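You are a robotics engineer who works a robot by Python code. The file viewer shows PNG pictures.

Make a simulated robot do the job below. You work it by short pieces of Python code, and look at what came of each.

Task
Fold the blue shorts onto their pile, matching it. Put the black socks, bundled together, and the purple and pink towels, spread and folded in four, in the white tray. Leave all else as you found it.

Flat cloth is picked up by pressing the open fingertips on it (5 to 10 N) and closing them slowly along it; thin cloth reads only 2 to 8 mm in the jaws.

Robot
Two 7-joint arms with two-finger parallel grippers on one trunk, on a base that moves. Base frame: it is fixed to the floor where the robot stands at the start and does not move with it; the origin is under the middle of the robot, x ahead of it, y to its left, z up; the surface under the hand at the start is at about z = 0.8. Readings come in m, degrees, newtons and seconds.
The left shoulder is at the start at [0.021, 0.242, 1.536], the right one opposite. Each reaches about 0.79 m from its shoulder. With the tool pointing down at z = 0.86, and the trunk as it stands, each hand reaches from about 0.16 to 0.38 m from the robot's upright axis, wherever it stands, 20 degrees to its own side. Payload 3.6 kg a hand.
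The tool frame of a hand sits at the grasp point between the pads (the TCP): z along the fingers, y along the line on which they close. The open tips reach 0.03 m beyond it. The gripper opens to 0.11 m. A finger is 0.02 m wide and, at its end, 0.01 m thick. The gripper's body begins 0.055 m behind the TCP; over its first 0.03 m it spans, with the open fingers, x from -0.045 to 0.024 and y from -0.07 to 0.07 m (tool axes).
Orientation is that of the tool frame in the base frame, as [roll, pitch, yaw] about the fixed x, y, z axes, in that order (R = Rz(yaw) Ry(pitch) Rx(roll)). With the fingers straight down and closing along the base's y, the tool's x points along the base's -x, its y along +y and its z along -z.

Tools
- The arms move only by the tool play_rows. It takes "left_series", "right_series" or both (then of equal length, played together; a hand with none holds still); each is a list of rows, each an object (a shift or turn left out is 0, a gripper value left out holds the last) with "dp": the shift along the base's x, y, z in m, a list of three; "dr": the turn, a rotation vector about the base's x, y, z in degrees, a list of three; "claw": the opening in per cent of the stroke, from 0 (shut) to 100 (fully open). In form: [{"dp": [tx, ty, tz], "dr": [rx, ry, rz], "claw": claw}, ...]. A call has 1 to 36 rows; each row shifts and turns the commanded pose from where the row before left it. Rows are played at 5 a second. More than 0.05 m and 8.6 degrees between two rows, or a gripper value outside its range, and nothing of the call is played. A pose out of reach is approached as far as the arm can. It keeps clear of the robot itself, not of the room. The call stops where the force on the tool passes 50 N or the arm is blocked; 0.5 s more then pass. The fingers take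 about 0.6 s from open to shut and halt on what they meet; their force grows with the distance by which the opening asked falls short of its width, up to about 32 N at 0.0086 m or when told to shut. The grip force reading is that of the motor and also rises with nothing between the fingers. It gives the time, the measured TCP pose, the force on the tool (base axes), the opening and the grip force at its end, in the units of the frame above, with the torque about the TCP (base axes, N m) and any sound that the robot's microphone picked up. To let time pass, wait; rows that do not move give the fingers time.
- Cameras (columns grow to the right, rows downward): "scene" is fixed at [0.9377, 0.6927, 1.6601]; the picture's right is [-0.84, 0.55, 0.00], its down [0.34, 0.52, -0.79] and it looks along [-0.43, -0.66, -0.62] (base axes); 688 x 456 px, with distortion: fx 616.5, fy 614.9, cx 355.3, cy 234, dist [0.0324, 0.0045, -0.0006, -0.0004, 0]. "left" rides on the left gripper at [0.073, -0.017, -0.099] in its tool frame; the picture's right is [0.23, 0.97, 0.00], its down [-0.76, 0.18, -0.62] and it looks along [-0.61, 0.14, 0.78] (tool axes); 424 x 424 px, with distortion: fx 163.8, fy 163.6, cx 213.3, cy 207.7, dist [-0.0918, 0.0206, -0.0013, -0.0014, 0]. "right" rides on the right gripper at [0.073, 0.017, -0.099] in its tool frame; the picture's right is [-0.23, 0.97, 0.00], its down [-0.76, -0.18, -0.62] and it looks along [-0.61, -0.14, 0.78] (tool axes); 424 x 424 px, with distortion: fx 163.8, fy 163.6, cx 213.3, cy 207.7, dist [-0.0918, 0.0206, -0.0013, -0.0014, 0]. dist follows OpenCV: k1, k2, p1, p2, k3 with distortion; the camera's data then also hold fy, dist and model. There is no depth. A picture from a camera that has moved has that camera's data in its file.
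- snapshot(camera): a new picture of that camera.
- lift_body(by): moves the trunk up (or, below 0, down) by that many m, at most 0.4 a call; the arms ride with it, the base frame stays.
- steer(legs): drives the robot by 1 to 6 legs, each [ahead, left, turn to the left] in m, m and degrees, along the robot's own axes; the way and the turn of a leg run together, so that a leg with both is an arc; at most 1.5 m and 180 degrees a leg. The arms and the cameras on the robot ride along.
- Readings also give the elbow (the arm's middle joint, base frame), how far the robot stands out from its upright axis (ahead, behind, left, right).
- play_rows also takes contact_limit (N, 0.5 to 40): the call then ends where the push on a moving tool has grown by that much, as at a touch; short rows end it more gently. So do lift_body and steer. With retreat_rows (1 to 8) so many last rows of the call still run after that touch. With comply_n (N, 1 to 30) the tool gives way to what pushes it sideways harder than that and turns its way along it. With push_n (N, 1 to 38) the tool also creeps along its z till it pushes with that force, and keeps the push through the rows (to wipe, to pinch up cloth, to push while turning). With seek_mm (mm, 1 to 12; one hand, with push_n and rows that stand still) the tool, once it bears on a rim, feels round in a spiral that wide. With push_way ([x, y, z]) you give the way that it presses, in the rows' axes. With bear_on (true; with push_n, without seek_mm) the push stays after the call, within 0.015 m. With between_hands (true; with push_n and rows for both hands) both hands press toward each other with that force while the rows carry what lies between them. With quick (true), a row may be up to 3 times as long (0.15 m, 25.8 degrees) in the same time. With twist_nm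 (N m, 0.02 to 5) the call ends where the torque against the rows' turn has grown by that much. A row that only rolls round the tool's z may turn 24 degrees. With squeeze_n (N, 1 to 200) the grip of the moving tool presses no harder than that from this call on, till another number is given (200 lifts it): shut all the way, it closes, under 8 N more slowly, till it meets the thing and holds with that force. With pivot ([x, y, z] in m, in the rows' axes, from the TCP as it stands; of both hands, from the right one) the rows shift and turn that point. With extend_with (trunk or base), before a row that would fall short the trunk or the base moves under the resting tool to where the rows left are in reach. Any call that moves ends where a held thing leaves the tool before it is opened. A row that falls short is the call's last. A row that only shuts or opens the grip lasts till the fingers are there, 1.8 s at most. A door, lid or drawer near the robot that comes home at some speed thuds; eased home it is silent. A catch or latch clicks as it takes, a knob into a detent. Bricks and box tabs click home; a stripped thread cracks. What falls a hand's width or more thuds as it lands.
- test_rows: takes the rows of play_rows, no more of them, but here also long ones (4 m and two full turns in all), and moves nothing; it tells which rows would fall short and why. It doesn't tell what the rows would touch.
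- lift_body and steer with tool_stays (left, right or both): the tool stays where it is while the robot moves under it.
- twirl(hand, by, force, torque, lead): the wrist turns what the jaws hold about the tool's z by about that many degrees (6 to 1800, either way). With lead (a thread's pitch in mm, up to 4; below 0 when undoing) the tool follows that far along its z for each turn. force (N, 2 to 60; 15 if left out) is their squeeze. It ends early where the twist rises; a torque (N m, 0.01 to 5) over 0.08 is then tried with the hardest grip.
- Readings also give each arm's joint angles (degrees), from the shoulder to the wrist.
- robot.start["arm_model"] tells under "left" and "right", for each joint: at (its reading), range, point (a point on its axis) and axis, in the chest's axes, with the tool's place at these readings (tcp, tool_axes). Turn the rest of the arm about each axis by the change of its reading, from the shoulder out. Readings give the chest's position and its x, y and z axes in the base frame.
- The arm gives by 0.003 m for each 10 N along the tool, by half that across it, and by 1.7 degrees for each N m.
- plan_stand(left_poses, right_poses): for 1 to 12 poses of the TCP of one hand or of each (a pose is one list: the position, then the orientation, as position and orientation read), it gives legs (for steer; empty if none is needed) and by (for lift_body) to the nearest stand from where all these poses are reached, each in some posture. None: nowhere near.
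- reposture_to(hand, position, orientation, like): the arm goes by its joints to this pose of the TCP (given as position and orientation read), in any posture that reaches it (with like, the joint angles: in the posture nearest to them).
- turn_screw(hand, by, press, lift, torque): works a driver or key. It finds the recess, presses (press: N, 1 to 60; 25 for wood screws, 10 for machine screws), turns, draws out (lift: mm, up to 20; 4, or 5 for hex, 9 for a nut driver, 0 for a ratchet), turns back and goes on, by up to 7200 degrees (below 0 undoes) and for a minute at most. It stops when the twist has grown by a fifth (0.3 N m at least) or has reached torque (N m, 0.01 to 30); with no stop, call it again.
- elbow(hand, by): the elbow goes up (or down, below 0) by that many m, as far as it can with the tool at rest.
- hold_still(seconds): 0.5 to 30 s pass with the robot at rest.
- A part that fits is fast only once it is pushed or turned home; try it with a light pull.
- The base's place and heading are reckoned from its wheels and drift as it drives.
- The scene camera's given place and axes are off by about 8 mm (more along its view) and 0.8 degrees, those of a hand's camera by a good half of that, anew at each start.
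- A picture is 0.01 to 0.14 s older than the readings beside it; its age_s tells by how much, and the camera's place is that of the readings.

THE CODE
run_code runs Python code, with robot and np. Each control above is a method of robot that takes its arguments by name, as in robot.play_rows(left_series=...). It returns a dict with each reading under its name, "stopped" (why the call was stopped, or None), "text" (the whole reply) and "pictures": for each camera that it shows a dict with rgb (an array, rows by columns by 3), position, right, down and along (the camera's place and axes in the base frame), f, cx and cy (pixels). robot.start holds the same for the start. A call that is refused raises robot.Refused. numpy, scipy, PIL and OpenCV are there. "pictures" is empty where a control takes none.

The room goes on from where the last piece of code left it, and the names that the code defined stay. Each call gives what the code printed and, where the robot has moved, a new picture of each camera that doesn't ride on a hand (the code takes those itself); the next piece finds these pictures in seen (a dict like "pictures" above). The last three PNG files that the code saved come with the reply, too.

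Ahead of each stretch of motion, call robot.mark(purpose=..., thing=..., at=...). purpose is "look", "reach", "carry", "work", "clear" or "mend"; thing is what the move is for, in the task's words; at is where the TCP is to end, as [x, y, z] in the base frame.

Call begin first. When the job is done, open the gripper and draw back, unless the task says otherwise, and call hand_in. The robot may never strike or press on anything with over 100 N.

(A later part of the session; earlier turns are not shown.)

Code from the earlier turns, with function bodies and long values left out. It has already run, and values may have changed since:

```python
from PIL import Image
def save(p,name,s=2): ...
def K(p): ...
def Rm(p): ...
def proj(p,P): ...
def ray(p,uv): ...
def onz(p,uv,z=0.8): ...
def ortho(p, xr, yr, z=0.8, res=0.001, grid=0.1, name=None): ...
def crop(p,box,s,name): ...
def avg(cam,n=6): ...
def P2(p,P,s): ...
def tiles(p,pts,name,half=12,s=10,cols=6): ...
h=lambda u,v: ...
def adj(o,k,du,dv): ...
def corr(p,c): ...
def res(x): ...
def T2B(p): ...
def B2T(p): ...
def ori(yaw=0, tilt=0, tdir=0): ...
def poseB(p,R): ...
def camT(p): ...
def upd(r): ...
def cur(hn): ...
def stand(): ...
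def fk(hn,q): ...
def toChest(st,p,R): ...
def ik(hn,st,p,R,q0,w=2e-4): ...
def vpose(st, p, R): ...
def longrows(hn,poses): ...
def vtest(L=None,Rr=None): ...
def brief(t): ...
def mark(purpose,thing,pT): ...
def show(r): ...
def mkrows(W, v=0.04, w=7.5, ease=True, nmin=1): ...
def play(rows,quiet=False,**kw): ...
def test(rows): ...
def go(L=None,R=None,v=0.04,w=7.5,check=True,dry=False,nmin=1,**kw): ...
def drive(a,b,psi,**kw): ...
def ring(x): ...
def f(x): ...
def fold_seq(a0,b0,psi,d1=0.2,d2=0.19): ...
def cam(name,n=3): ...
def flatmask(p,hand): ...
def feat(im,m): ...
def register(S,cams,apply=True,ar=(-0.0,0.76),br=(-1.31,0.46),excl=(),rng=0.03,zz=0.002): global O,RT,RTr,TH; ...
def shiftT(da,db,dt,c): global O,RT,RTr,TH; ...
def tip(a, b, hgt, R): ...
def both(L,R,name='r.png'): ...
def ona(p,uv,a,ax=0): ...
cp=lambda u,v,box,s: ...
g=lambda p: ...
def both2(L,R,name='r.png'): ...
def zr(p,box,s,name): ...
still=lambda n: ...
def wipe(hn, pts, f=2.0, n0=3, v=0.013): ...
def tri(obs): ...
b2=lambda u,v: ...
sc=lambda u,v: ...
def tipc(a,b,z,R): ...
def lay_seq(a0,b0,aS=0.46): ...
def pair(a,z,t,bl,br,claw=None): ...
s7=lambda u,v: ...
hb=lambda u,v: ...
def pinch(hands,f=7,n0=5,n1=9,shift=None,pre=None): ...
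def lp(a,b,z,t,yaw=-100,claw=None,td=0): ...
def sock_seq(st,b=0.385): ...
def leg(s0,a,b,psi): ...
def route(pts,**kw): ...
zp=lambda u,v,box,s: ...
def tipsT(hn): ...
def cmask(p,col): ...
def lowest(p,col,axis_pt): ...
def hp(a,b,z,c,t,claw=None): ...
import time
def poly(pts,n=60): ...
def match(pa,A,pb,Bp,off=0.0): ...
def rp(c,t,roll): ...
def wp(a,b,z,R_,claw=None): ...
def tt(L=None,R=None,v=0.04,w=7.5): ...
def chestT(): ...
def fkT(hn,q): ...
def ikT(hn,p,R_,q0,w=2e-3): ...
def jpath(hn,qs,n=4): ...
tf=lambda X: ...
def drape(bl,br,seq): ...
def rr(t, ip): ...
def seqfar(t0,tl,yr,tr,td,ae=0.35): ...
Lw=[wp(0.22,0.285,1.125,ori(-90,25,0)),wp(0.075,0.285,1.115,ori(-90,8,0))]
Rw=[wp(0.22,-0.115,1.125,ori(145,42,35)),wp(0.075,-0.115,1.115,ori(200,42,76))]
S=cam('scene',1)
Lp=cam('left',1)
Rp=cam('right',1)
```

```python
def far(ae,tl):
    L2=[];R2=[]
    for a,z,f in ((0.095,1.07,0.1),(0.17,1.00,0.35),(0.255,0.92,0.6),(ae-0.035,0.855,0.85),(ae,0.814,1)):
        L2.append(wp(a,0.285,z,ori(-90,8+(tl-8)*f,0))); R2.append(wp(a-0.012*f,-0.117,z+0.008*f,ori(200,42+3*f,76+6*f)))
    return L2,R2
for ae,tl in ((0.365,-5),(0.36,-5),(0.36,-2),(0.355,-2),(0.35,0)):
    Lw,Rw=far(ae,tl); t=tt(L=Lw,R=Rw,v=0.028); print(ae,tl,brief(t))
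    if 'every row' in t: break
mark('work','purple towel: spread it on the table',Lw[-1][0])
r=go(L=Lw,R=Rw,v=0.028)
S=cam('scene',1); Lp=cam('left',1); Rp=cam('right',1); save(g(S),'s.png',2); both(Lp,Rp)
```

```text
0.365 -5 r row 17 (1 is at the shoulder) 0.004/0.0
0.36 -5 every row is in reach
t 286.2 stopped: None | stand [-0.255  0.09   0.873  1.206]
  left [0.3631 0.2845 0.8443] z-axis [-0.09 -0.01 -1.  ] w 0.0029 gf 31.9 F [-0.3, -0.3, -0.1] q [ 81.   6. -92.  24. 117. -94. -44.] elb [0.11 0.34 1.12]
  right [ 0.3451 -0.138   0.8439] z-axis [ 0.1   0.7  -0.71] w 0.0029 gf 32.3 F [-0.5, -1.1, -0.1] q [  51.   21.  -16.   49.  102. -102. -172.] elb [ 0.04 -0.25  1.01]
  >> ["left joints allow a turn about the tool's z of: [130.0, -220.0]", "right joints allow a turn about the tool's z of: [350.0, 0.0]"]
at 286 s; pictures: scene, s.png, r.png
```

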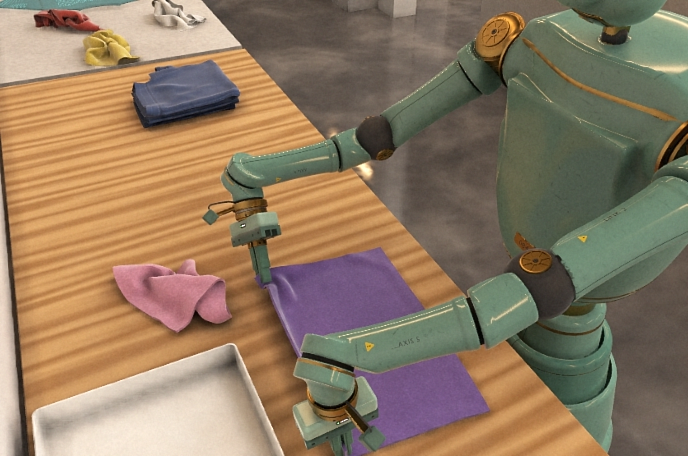

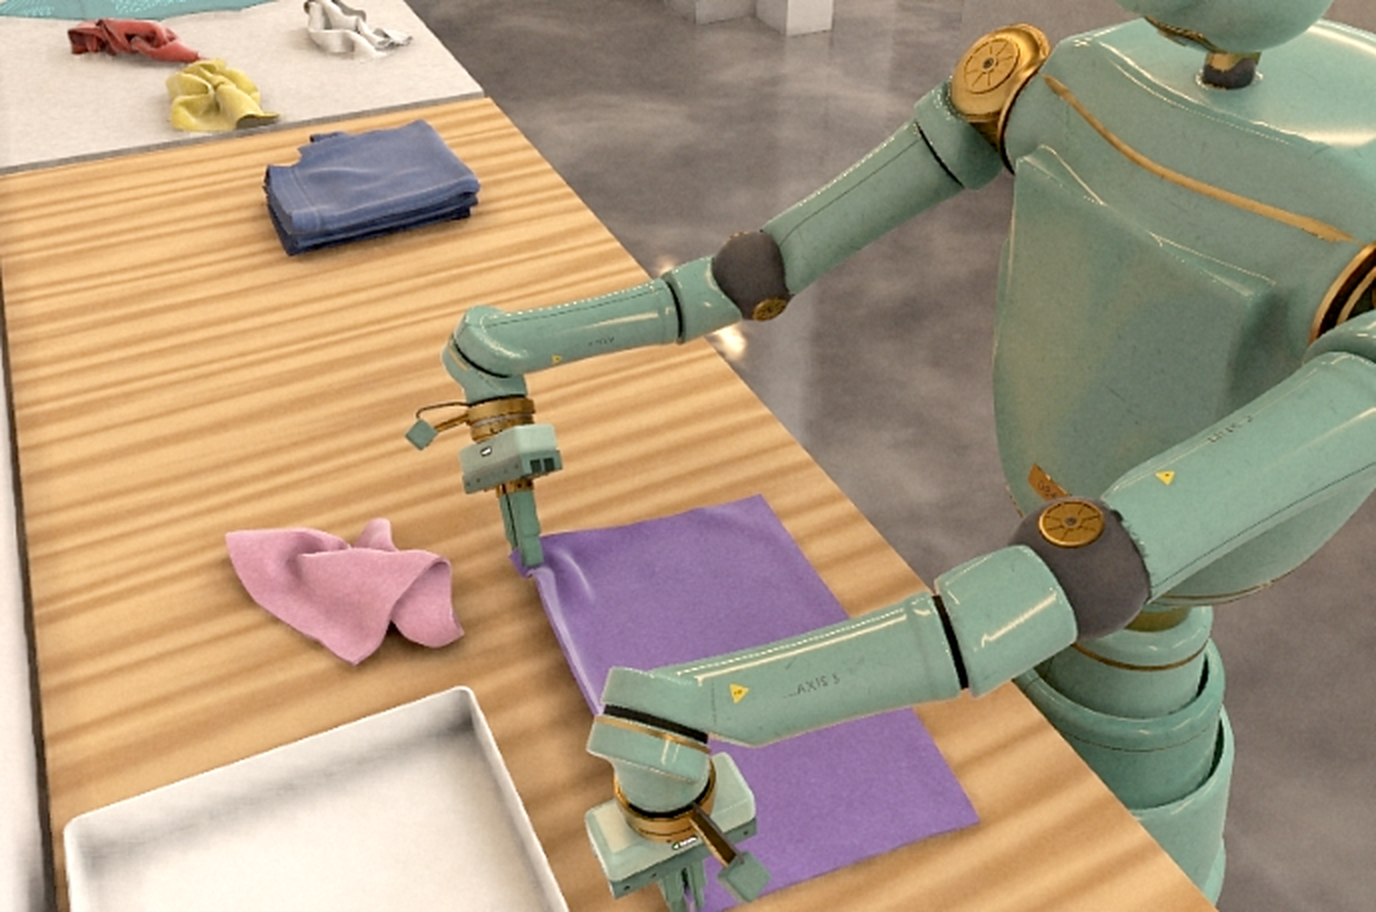

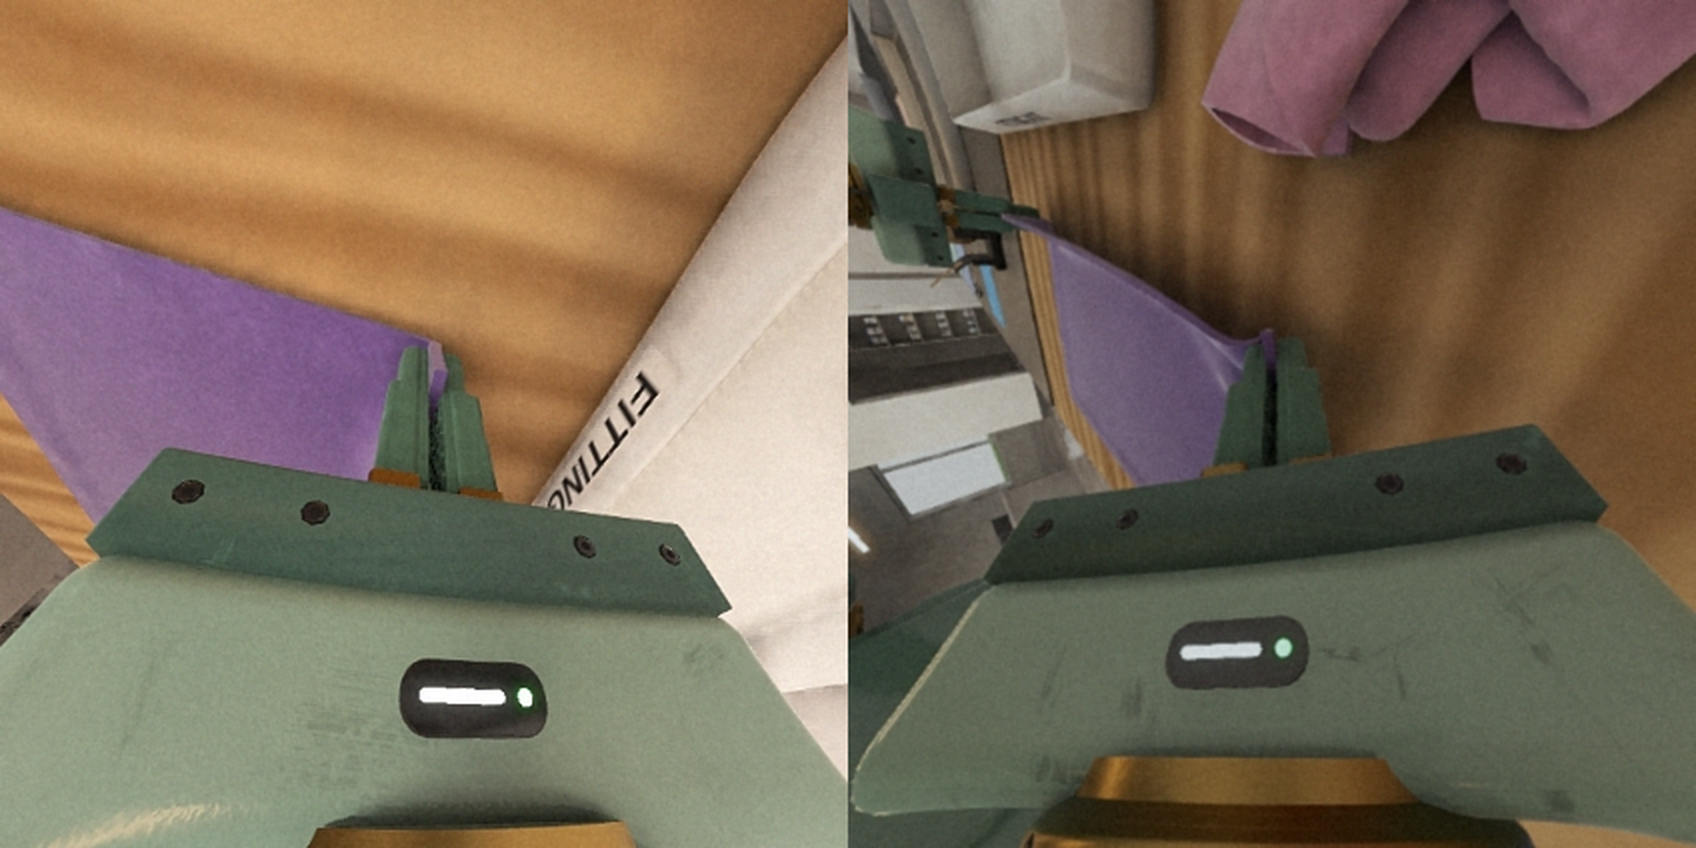

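```python
pl,Rl=cur('left'); pr,Rr_=cur('right'); zr_=Rr_.apply([0,0,1])
Lw=[(pl+[0.003,0,0.004],Rl,32),(pl+[0.002,0,0.045],Rl,38)]
Rw=[(pr+[0,0,0.005],Rr_,28),(pr-0.035*zr_+[0,0,0.02],Rr_,34)]
mark('clear','purple towel: let it lie spread',Lw[-1][0])
r=go(L=Lw,R=Rw,v=0.02,nmin=5,quiet=True)
Lw=[wp(0.31,0.28,0.90,ori(-90,-2,0),38),wp(0.24,0.27,0.92,ori(-90,0,0),38)]
Rw=[wp(0.30,-0.13,0.91,ori(145,22,80),38),wp(0.24,-0.105,0.92,ori(90,0,0),38)]
mark('reach','middle line of the purple towel',tipc(0.235,0.27,0.815,ori(-90,0,0)))
r=go(L=Lw,R=Rw,v=0.04,w=8.2)
S=cam('scene',2); Lp=cam('left',2); Rp=cam('right',2); save(g(S),'s.png',2); both(Lp,Rp)
```

```text
t 292.3 stopped: None | stand [-0.255  0.09   0.873  1.206]
  left [0.2398 0.2696 0.9509] z-axis [ 0.  0. -1.] w 0.0409 gf 0.0 F [0.2, -0.2, 0.0] q [ 96.  37. -98.  97. 116. -97.  -0.] elb [0.07 0.5  1.19]
  right [ 0.24   -0.1057  0.9501] z-axis [-0.   -0.01 -1.  ] w 0.0429 gf 0.0 F [0.0, 0.0, 0.1] q [  69.   38.  -63.  100.  115. -128.   10.] elb [ 0.05 -0.32  1.09]
  >> ["left joints allow a turn about the tool's z of: [180.0, -190.0]", "right joints allow a turn about the tool's z of: [170.0, -200.0]"]
at 292 s; pictures: scene, s.png, r.png
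```

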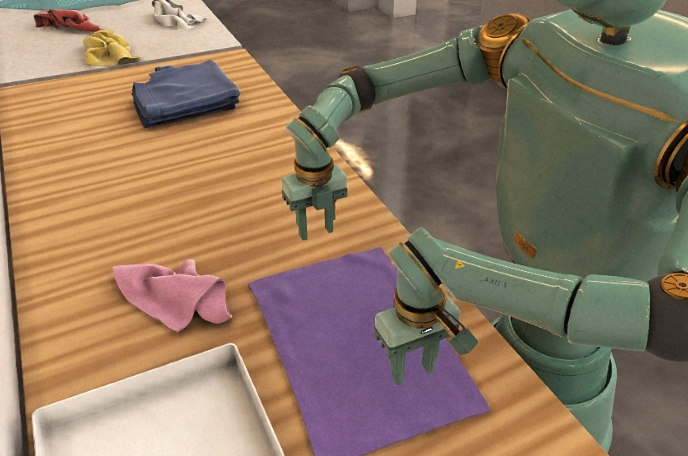

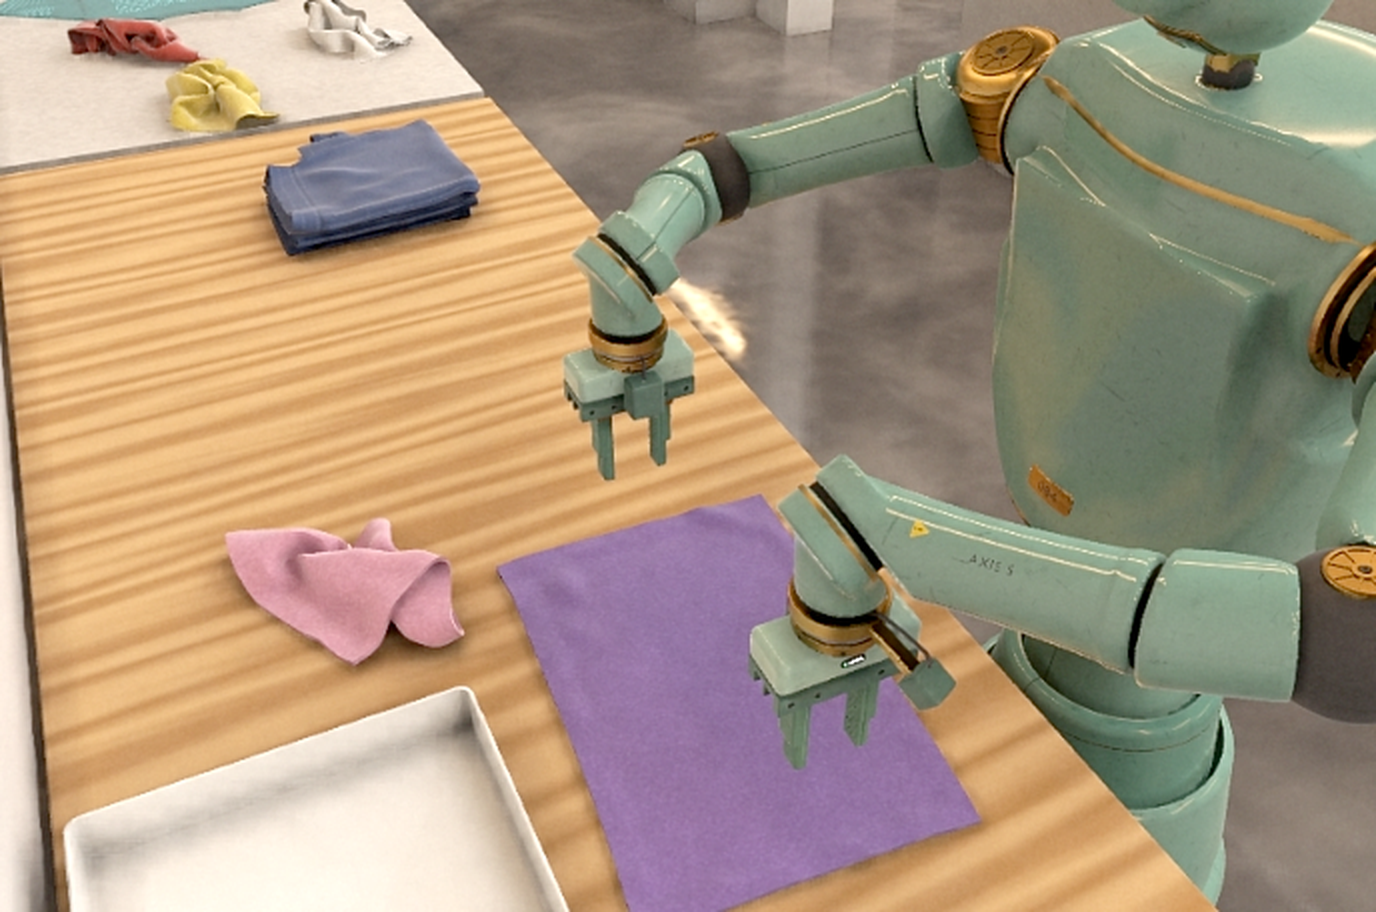

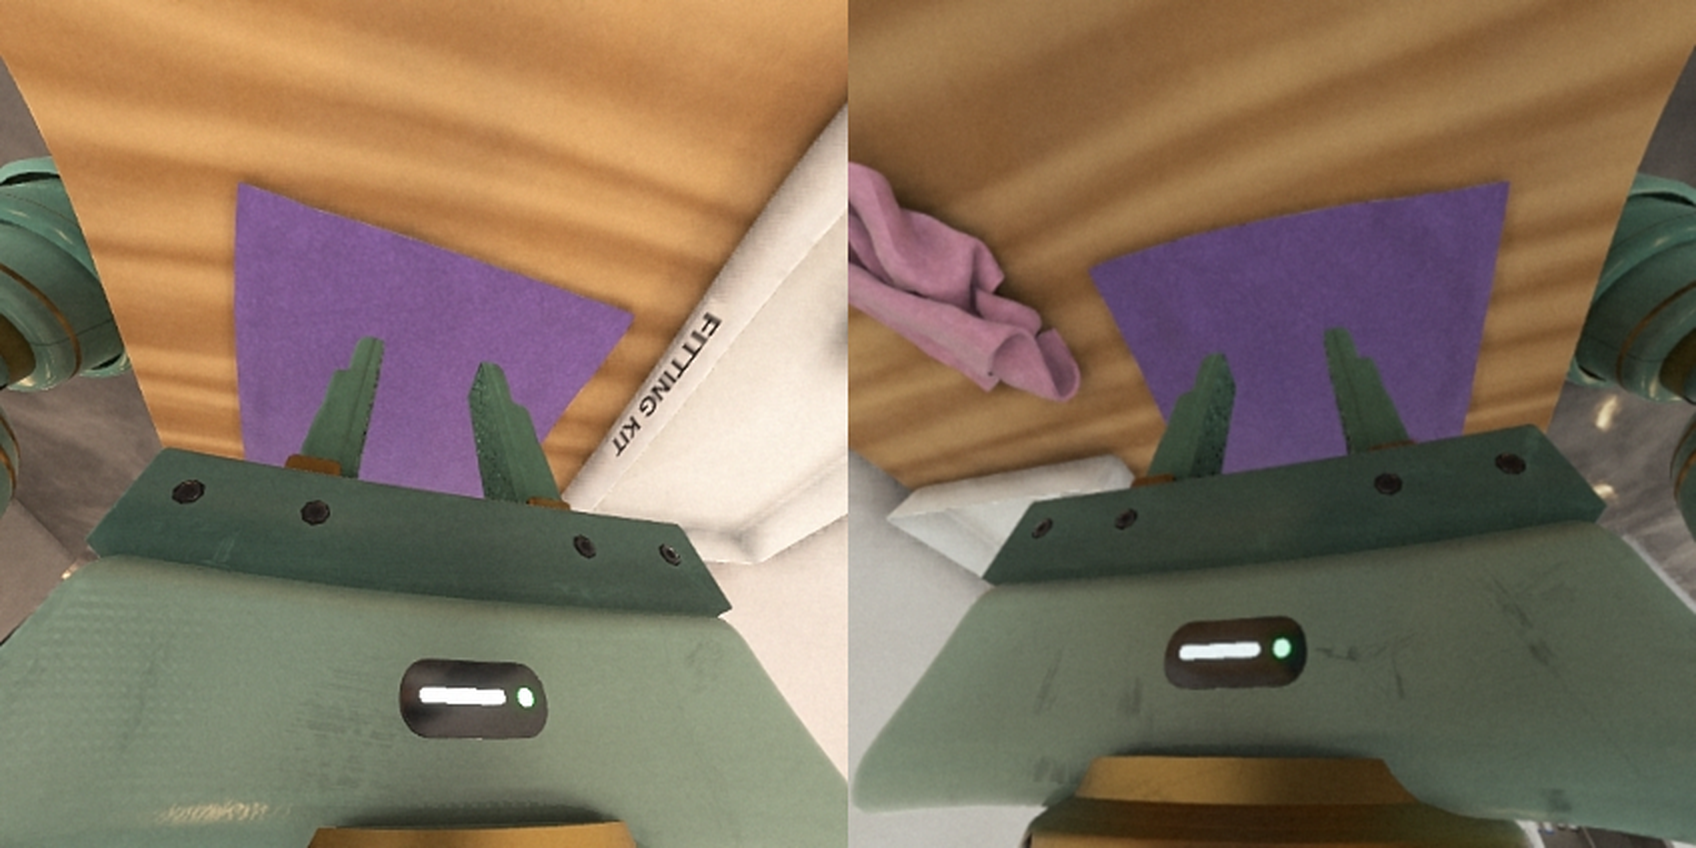

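```python
zc=0.802
cl=onz(Lp,[h(239,183),h(632,315)],zc); cr=onz(Rp,[h(1508-848,181),h(1090-848,270)],zc); cs=onz(S,[h(979,821),h(762,494),h(497,568)],zc)
print(cl,cr,cs,sep='\n')
print('sides',np.linalg.norm(cl[0]-cl[1]),np.linalg.norm(cr[0]-cr[1]),np.linalg.norm(cl[0]-cr[0]),np.linalg.norm(cl[1]-cr[1]))
print('offs',cs[0]-cl[0],cs[1]-cr[0],cs[2]-cr[1])
ims=[ortho(p,(-0.05,0.8),(-0.35,0.5),zc,0.0015,0.1) for p in (g(S),g(Lp),g(Rp))]
Image.fromarray(np.hstack(ims)).save('o.png')
RP0,S0=Rp,S
```

```text
[[0.1059 0.3104 0.802 ]
 [0.4049 0.2902 0.802 ]]
[[ 0.0781 -0.1377  0.802 ]
 [ 0.3709 -0.1474  0.802 ]]
[[ 0.1184  0.3216  0.802 ]
 [ 0.0811 -0.1272  0.802 ]
 [ 0.3779 -0.1394  0.802 ]]
sides 0.29962953876292386 0.29292957212867093 0.4489945150542399 0.4389303125904459
offs [0.0125 0.0112 0.    ] [0.003  0.0105 0.    ] [0.007 0.008 0.   ]
at 292 s; pictures: o.png
```

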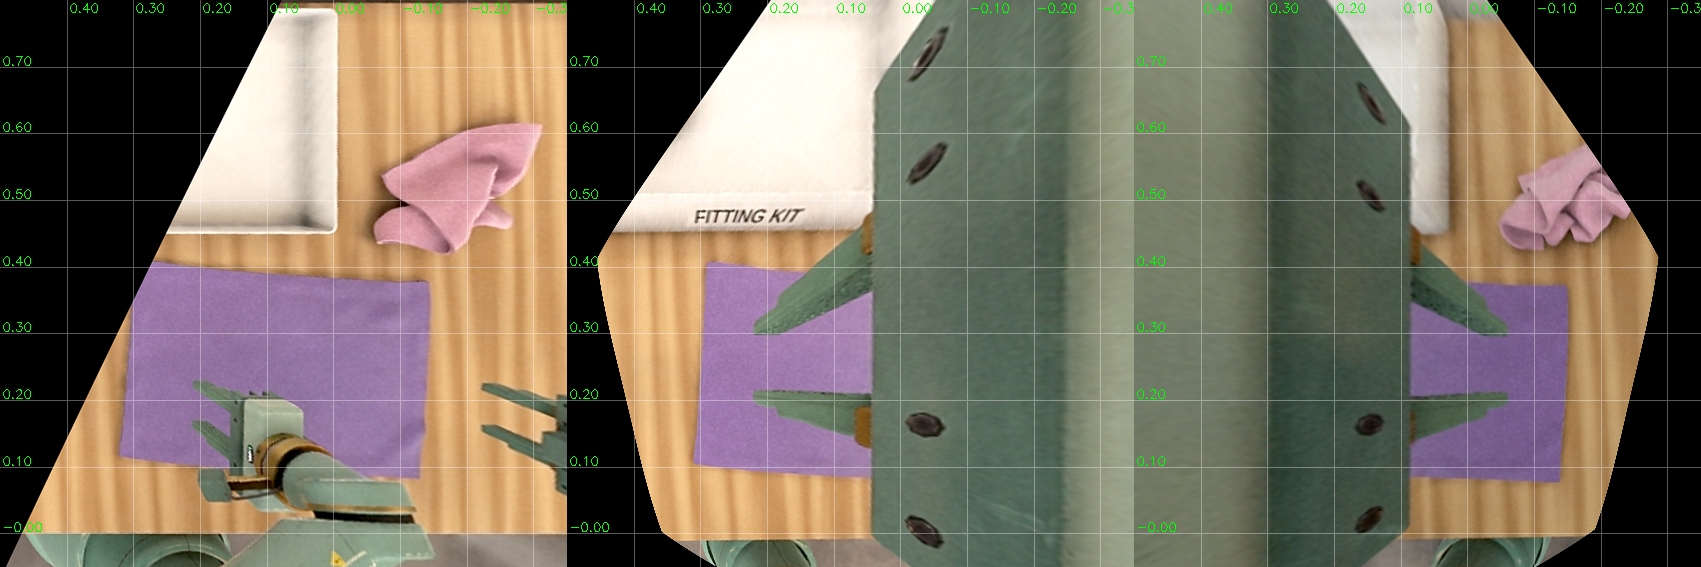

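```python
ml=cl.mean(0); mr=cr.mean(0); u=(ml-mr)/np.linalg.norm(ml-mr); ang=np.degrees(np.arctan2(-u[0],u[1])); print(ml,mr,ang)
PL=ml-0.04*u; PR=mr+0.04*u
Lw=[wp(PL[0],PL[1],0.816,ori(-90+ang,0,0),36)]; Rw=[wp(PR[0],PR[1],0.816,ori(90+ang,0,0),36)]
mark('reach','middle line of the purple towel',Lw[-1][0])
r=go(L=Lw,R=Rw,v=0.035,quiet=True)
mark('work','purple towel: pinch its middle line',tipc(PL[0],PL[1],0.80,ori(-90,0,0)))
r=pinch(['left','right'],7)
Lp=cam('left',1); Rp=cam('right',1); both(Lp,Rp)
```

```text
[0.2554 0.3003 0.802 ] [ 0.2245 -0.1426  0.802 ] -3.98895310642587
t 306.7 stopped: None | stand [-0.255  0.09   0.873  1.206]
  left [0.2519 0.2605 0.8349] z-axis [-0. -0. -1.] w 0.0064 gf 4.1 F [-0.7, -0.6, 5.3] q [ 81.  30. -98.  84. 102. -86. -14.] elb [0.08 0.47 1.12]
  right [ 0.2268 -0.1022  0.8324] z-axis [-0.    0.01 -1.  ] w 0.0061 gf 3.5 F [-1.3, -0.7, 7.7] q [  53.   35.  -60.   94.   93. -113.   -0.] elb [ 0.02 -0.3   1.02]
  >> ["left joints allow a turn about the tool's z of: [160.0, -190.0]", "right joints allow a turn about the tool's z of: [170.0, -170.0]"]
at 307 s; pictures: scene, r.png
```

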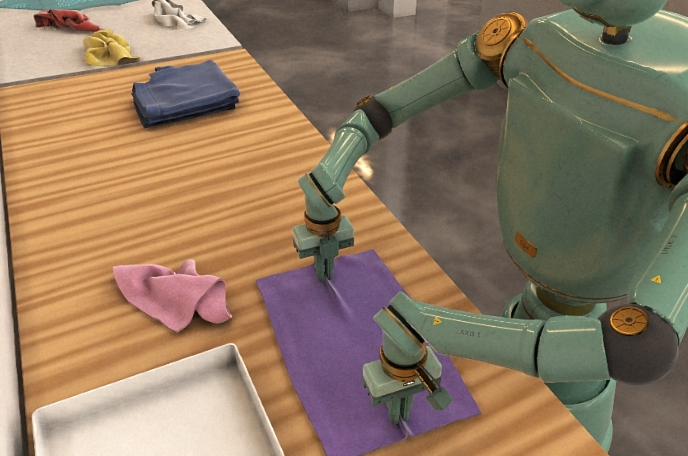

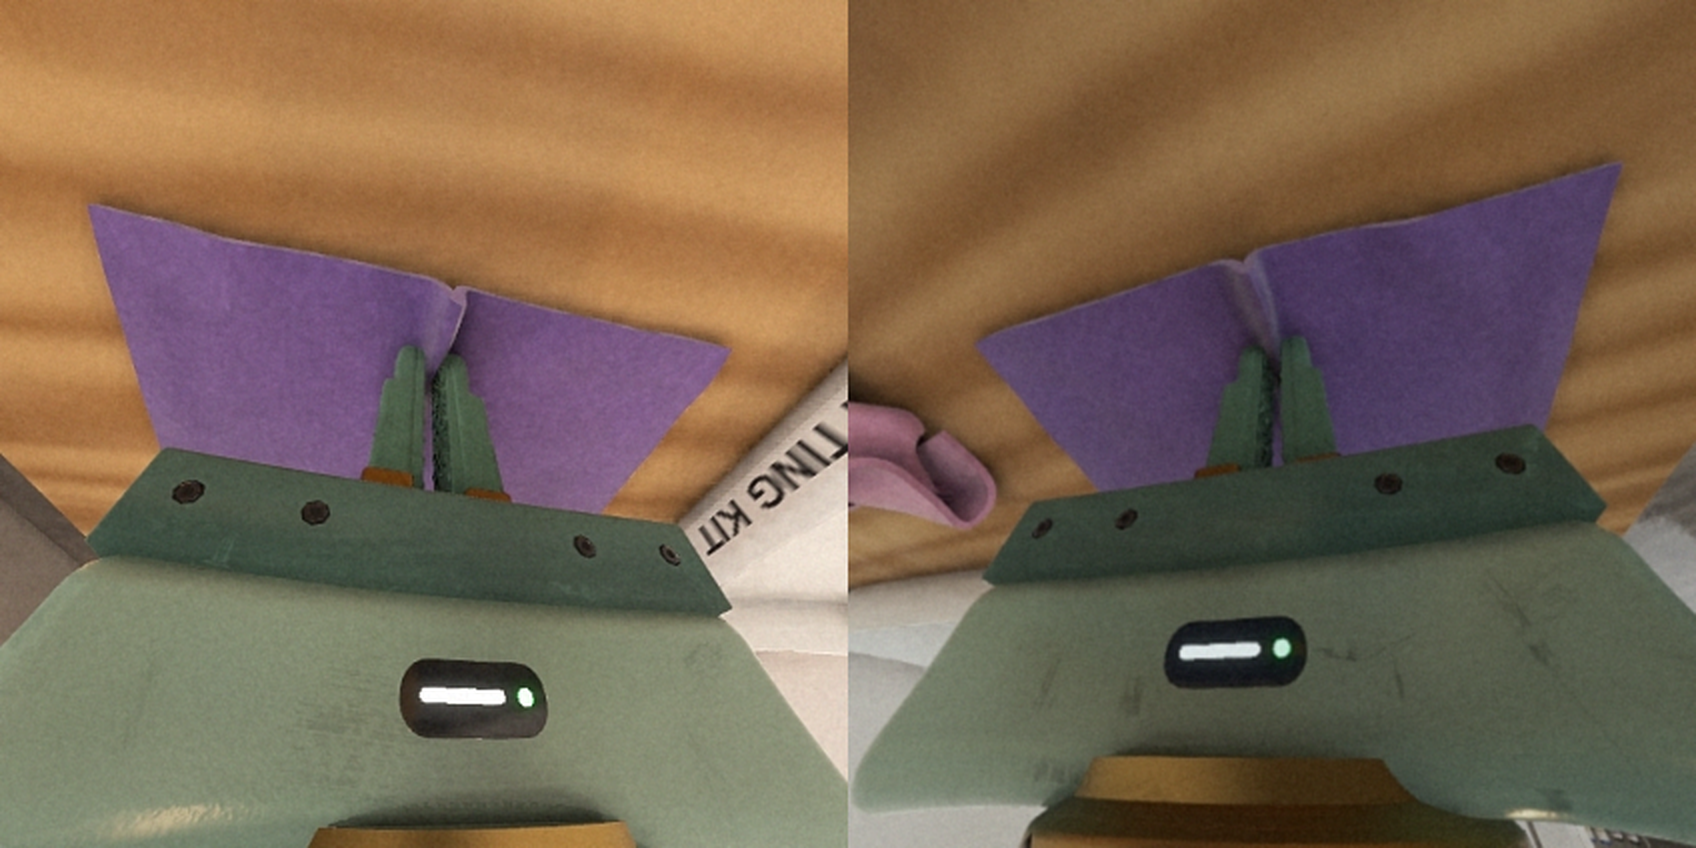

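```python
sep=np.linalg.norm(cur('left')[0][:2]-cur('right')[0][:2])+0.002; print(sep)
bc=0.15
Lw=[wp(PL[0],PL[1],0.86,ori(-90+ang,0,0),0),wp(0.27,0.275,0.95,ori(-92,8,0),0),wp(0.345,bc+sep/2,0.985,ori(-90,22,0),0)]
Rw=[wp(PR[0],PR[1]-0.001,0.86,ori(90+ang,0,0),0),wp(0.255,0.275-sep+0.0003,0.95,ori(88,8,0),0),wp(0.345,bc-sep/2,0.985,ori(90,22,0),0)]
mark('work','purple towel: fold it in half',Lw[-1][0])
r=go(L=Lw,R=Rw,v=0.022)
time.sleep(0.5)
S=cam('scene',1); Lp=cam('left',1); Rp=cam('right',1); save(g(S),'s.png',2); both(Lp,Rp)
```

```text
0.36553973648007176
t 309.9 stopped: None | stand [-0.255  0.09   0.873  1.206]
  left [0.3343 0.3329 1.0095] z-axis [ 0.37  0.   -0.93] w 0.0038 gf 31.4 F [0.0, -0.6, -0.3] q [ 95.  43. -90.  93.  97. -89. -12.] elb [0.05 0.53 1.19]
  right [ 0.3337 -0.033   1.0104] z-axis [ 0.37 -0.   -0.93] w 0.0038 gf 32.8 F [0.1, 0.1, 0.5] q [  73.   24.  -58.   91.   90. -122.    4.] elb [ 0.09 -0.25  1.1 ]
  >> ["left joints allow a turn about the tool's z of: [160.0, -180.0]", "right joints allow a turn about the tool's z of: [160.0, -170.0]"]
at 311 s; pictures: scene, s.png, r.png
```

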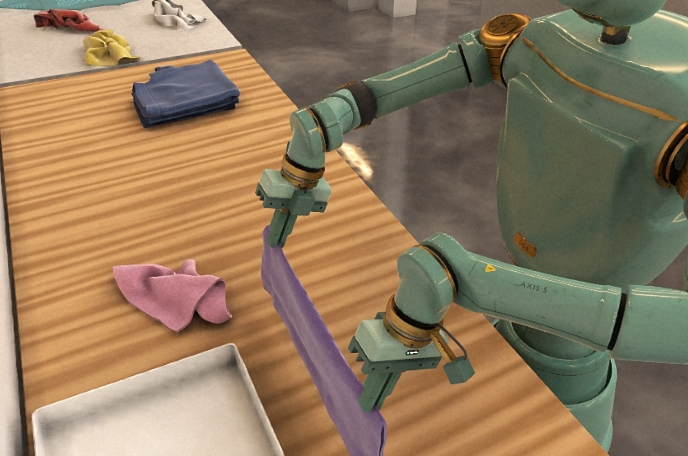

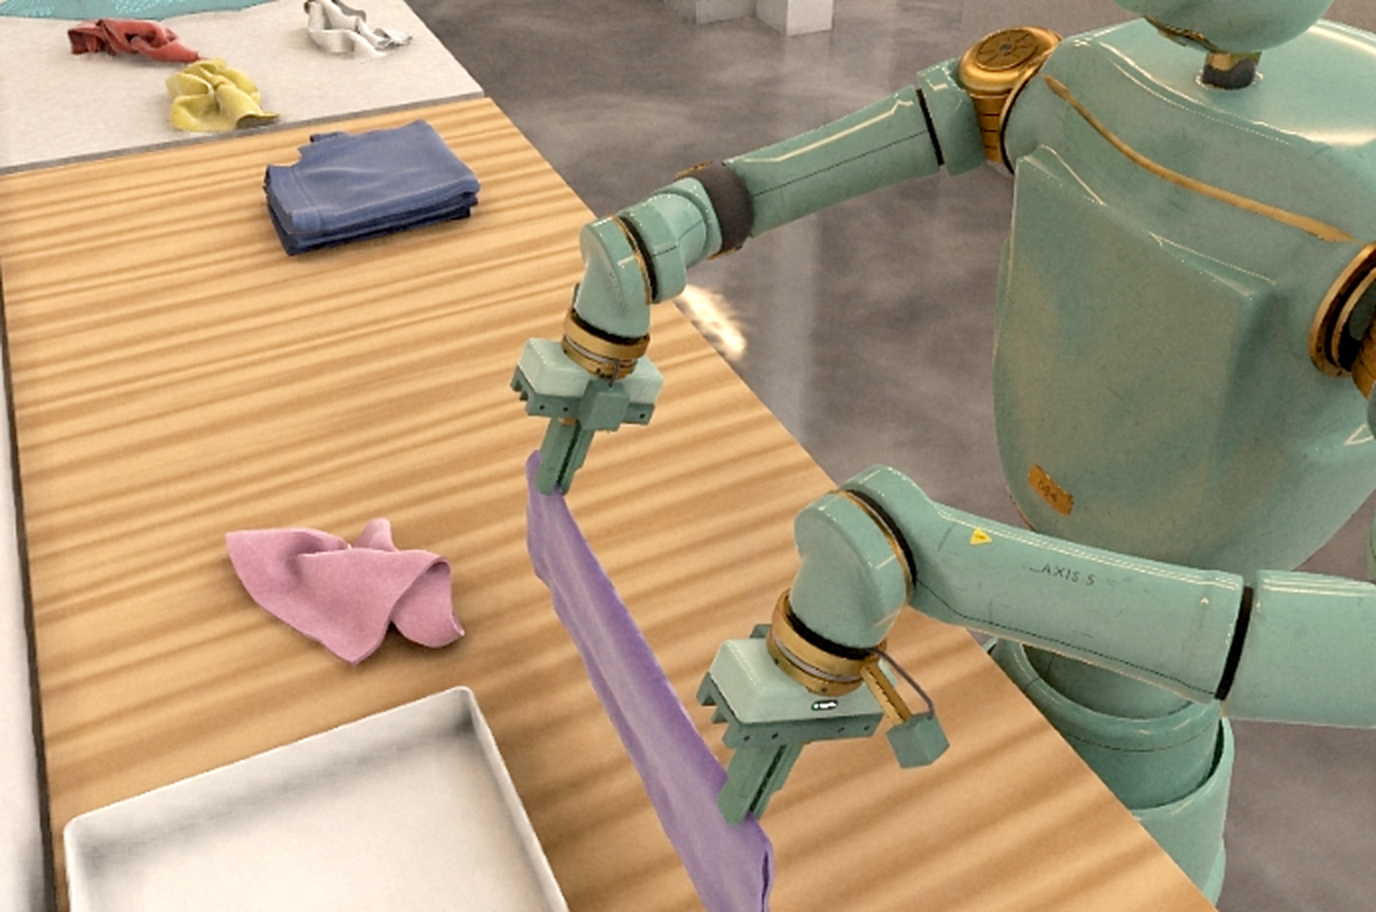

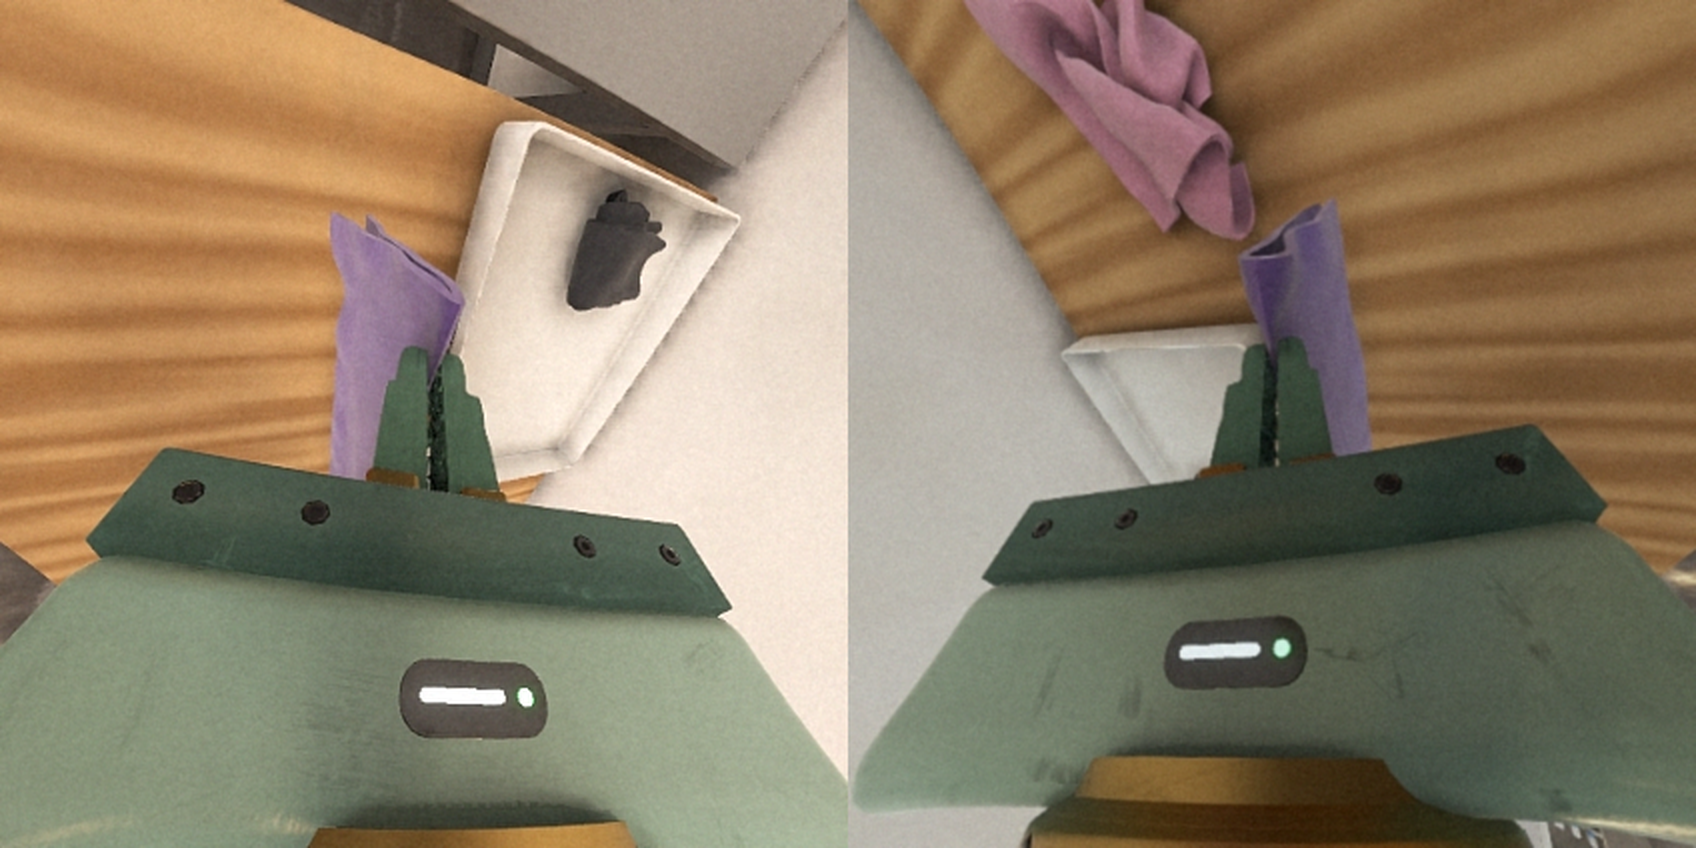

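```python
Lw,Rw=drape(bc+sep/2,bc-sep/2,[(0.325,0.943,27),(0.27,0.902,36),(0.215,0.858,45),(0.17,0.817,50)])
mark('work','purple towel: lay it down folded in half',Lw[-1][0])
r=go(L=Lw,R=Rw,v=0.02)
S=cam('scene',1); Lp=cam('left',1); Rp=cam('right',1); save(g(S),'s.png',2); both(Lp,Rp)
```

```text
t 314.3 stopped: None | stand [-0.255  0.09   0.873  1.205]
  left [0.1461 0.3329 0.8367] z-axis [ 0.76  0.   -0.65] w 0.0038 gf 31.8 F [0.8, -0.3, 0.3] q [  56.   59. -102.  129.   12.  -84.   34.] elb [-0.06  0.59  1.08]
  right [ 0.1467 -0.0323  0.8358] z-axis [ 0.77 -0.   -0.64] w 0.0038 gf 31.7 F [-0.3, -0.8, 1.5] q [  36.   38.  -80.  125.   17. -103.   26.] elb [-0.05 -0.32  0.97]
  >> ["left joints allow a turn about the tool's z of: [240.0, -240.0]", "right joints allow a turn about the tool's z of: [200.0, -260.0]"]
at 314 s; pictures: scene, s.png, r.png
```

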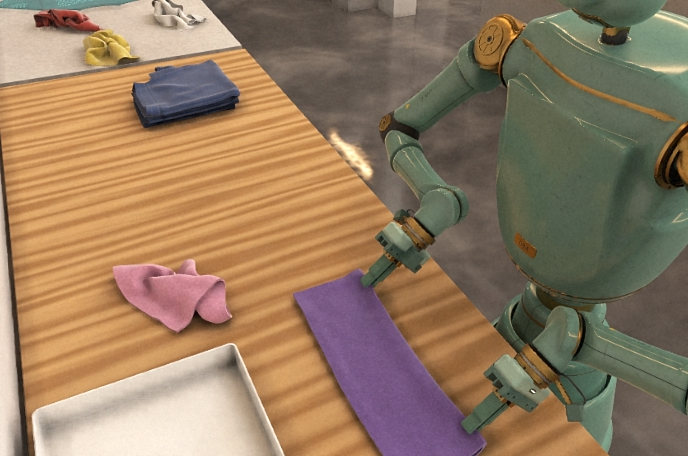

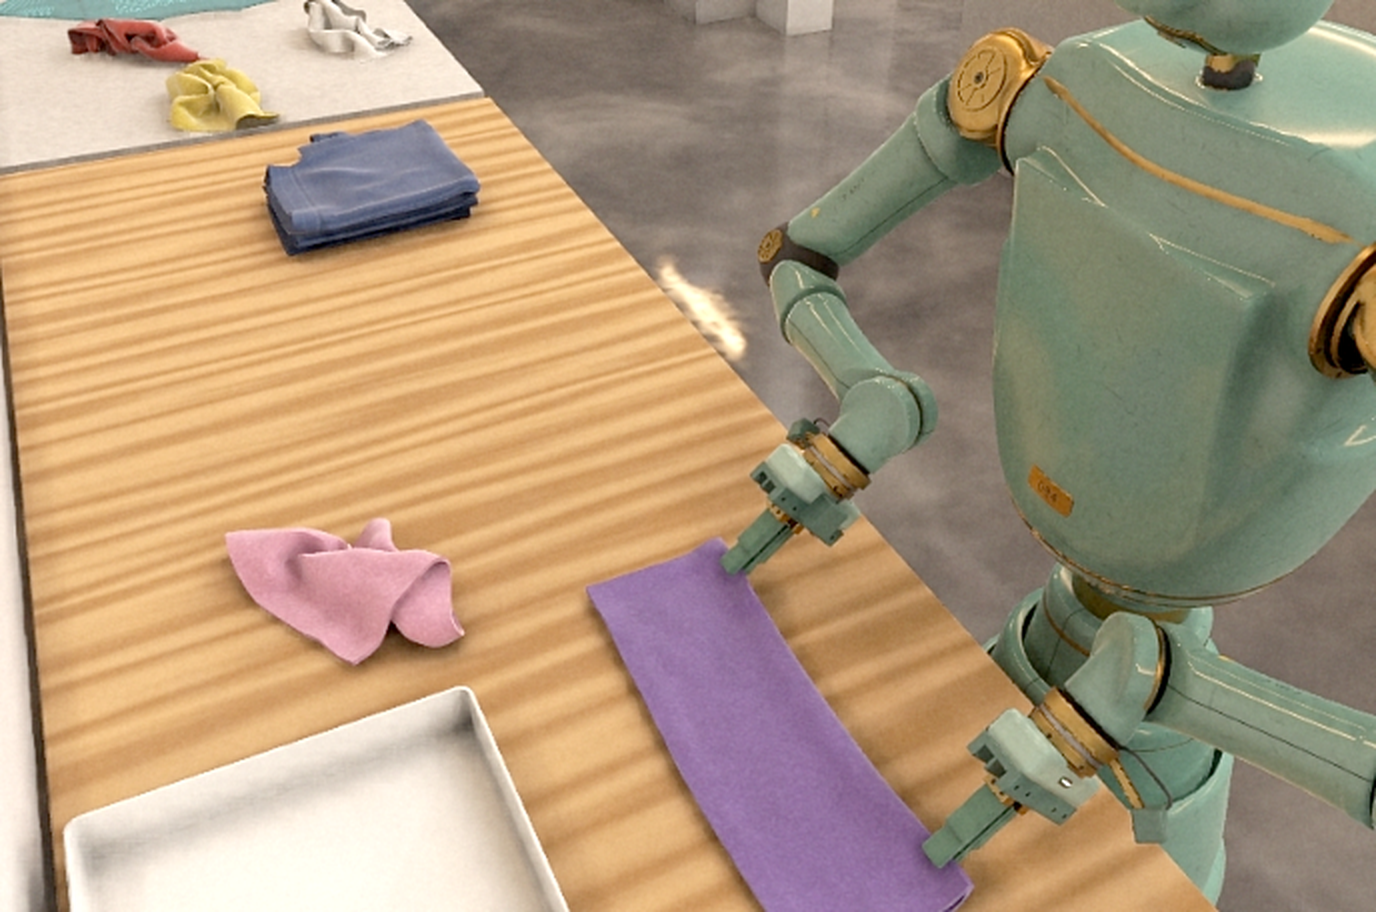

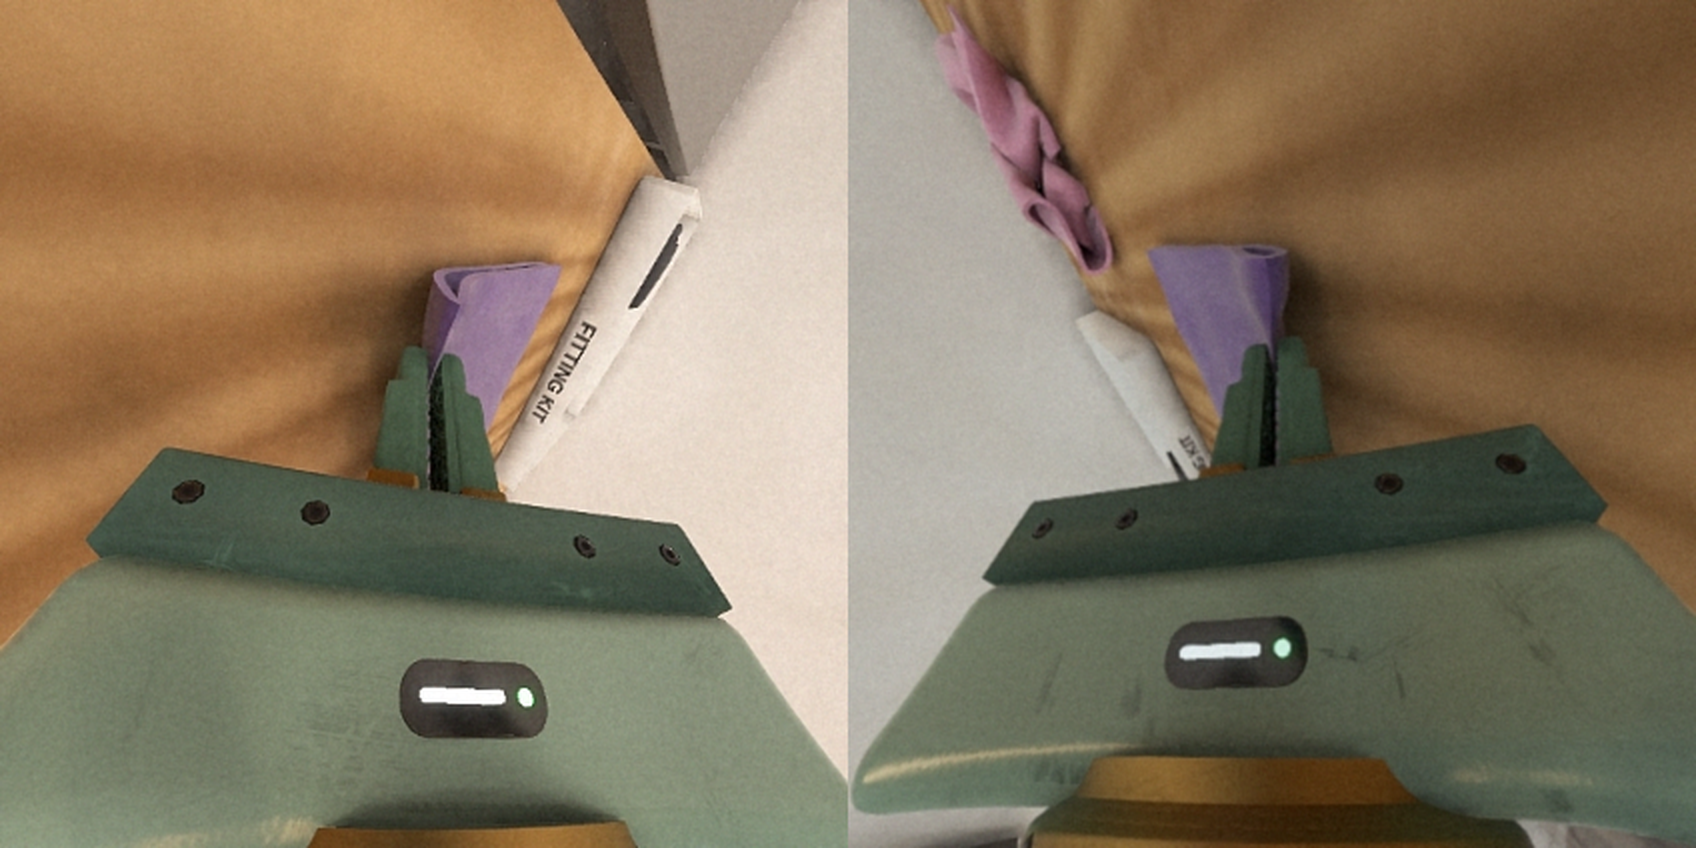

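```python
pl,Rl=cur('left'); pr,Rr_=cur('right'); zl=Rl.apply([0,0,1])
Lw=[(pl-0.002*zl+[0,0,0.002],Rl,18),(pl-0.024*zl+[0,0,0.012],Rl,22)]
Rw=[(pr-0.002*zl+[0,0,0.002],Rr_,18),(pr-0.024*zl+[0,0,0.012],Rr_,22)]
mark('clear','purple towel',Lw[-1][0])
r=go(L=Lw,R=Rw,v=0.012,nmin=4,quiet=True)
Lw=[wp(0.185,0.29,0.90,ori(-55,28,0),30),wp(0.25,0.15,0.92,ori(0,0,0),42)]
Rw=[wp(0.19,-0.07,0.91,ori(75,35,0),28),wp(0.27,-0.14,0.98,ori(50,15,0),36)]
mark('reach','middle of the folded purple towel',tipc(0.25,0.15,0.82,ori(0,0,0)))
r=go(L=Lw,R=Rw,v=0.04,w=8.2)
S=cam('scene',2); Lp=cam('left',2); Rp=cam('right',2); both(Lp,Rp)
ims=[ortho(p,(0.05,0.45),(-0.15,0.45),0.806,0.001,0.05) for p in (g(S),g(Lp),g(Rp))]
Image.fromarray(np.hstack(ims)).save('o.png')
```

```text
t 319.3 stopped: None | stand [-0.255  0.09   0.873  1.206]
  left [0.2498 0.1504 0.9497] z-axis [ 0. -0. -1.] w 0.0458 gf 0.1 F [0.1, -0.1, -0.2] q [  85.   17.  -84.   85.  114. -111.  102.] elb [0.11 0.4  1.14]
  right [ 0.2619 -0.1398  1.0083] z-axis [ 0.26 -0.01 -0.97] w 0.0383 gf 0.1 F [0.2, -0.4, 0.4] q [  62.   40.  -45.  108.  108. -136.   50.] elb [ 0.03 -0.33  1.08]
  >> ["left joints allow a turn about the tool's z of: [290.0, -100.0]", "right joints allow a turn about the tool's z of: [130.0, -230.0]"]
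at 319 s; pictures: scene, r.png, o.png
```

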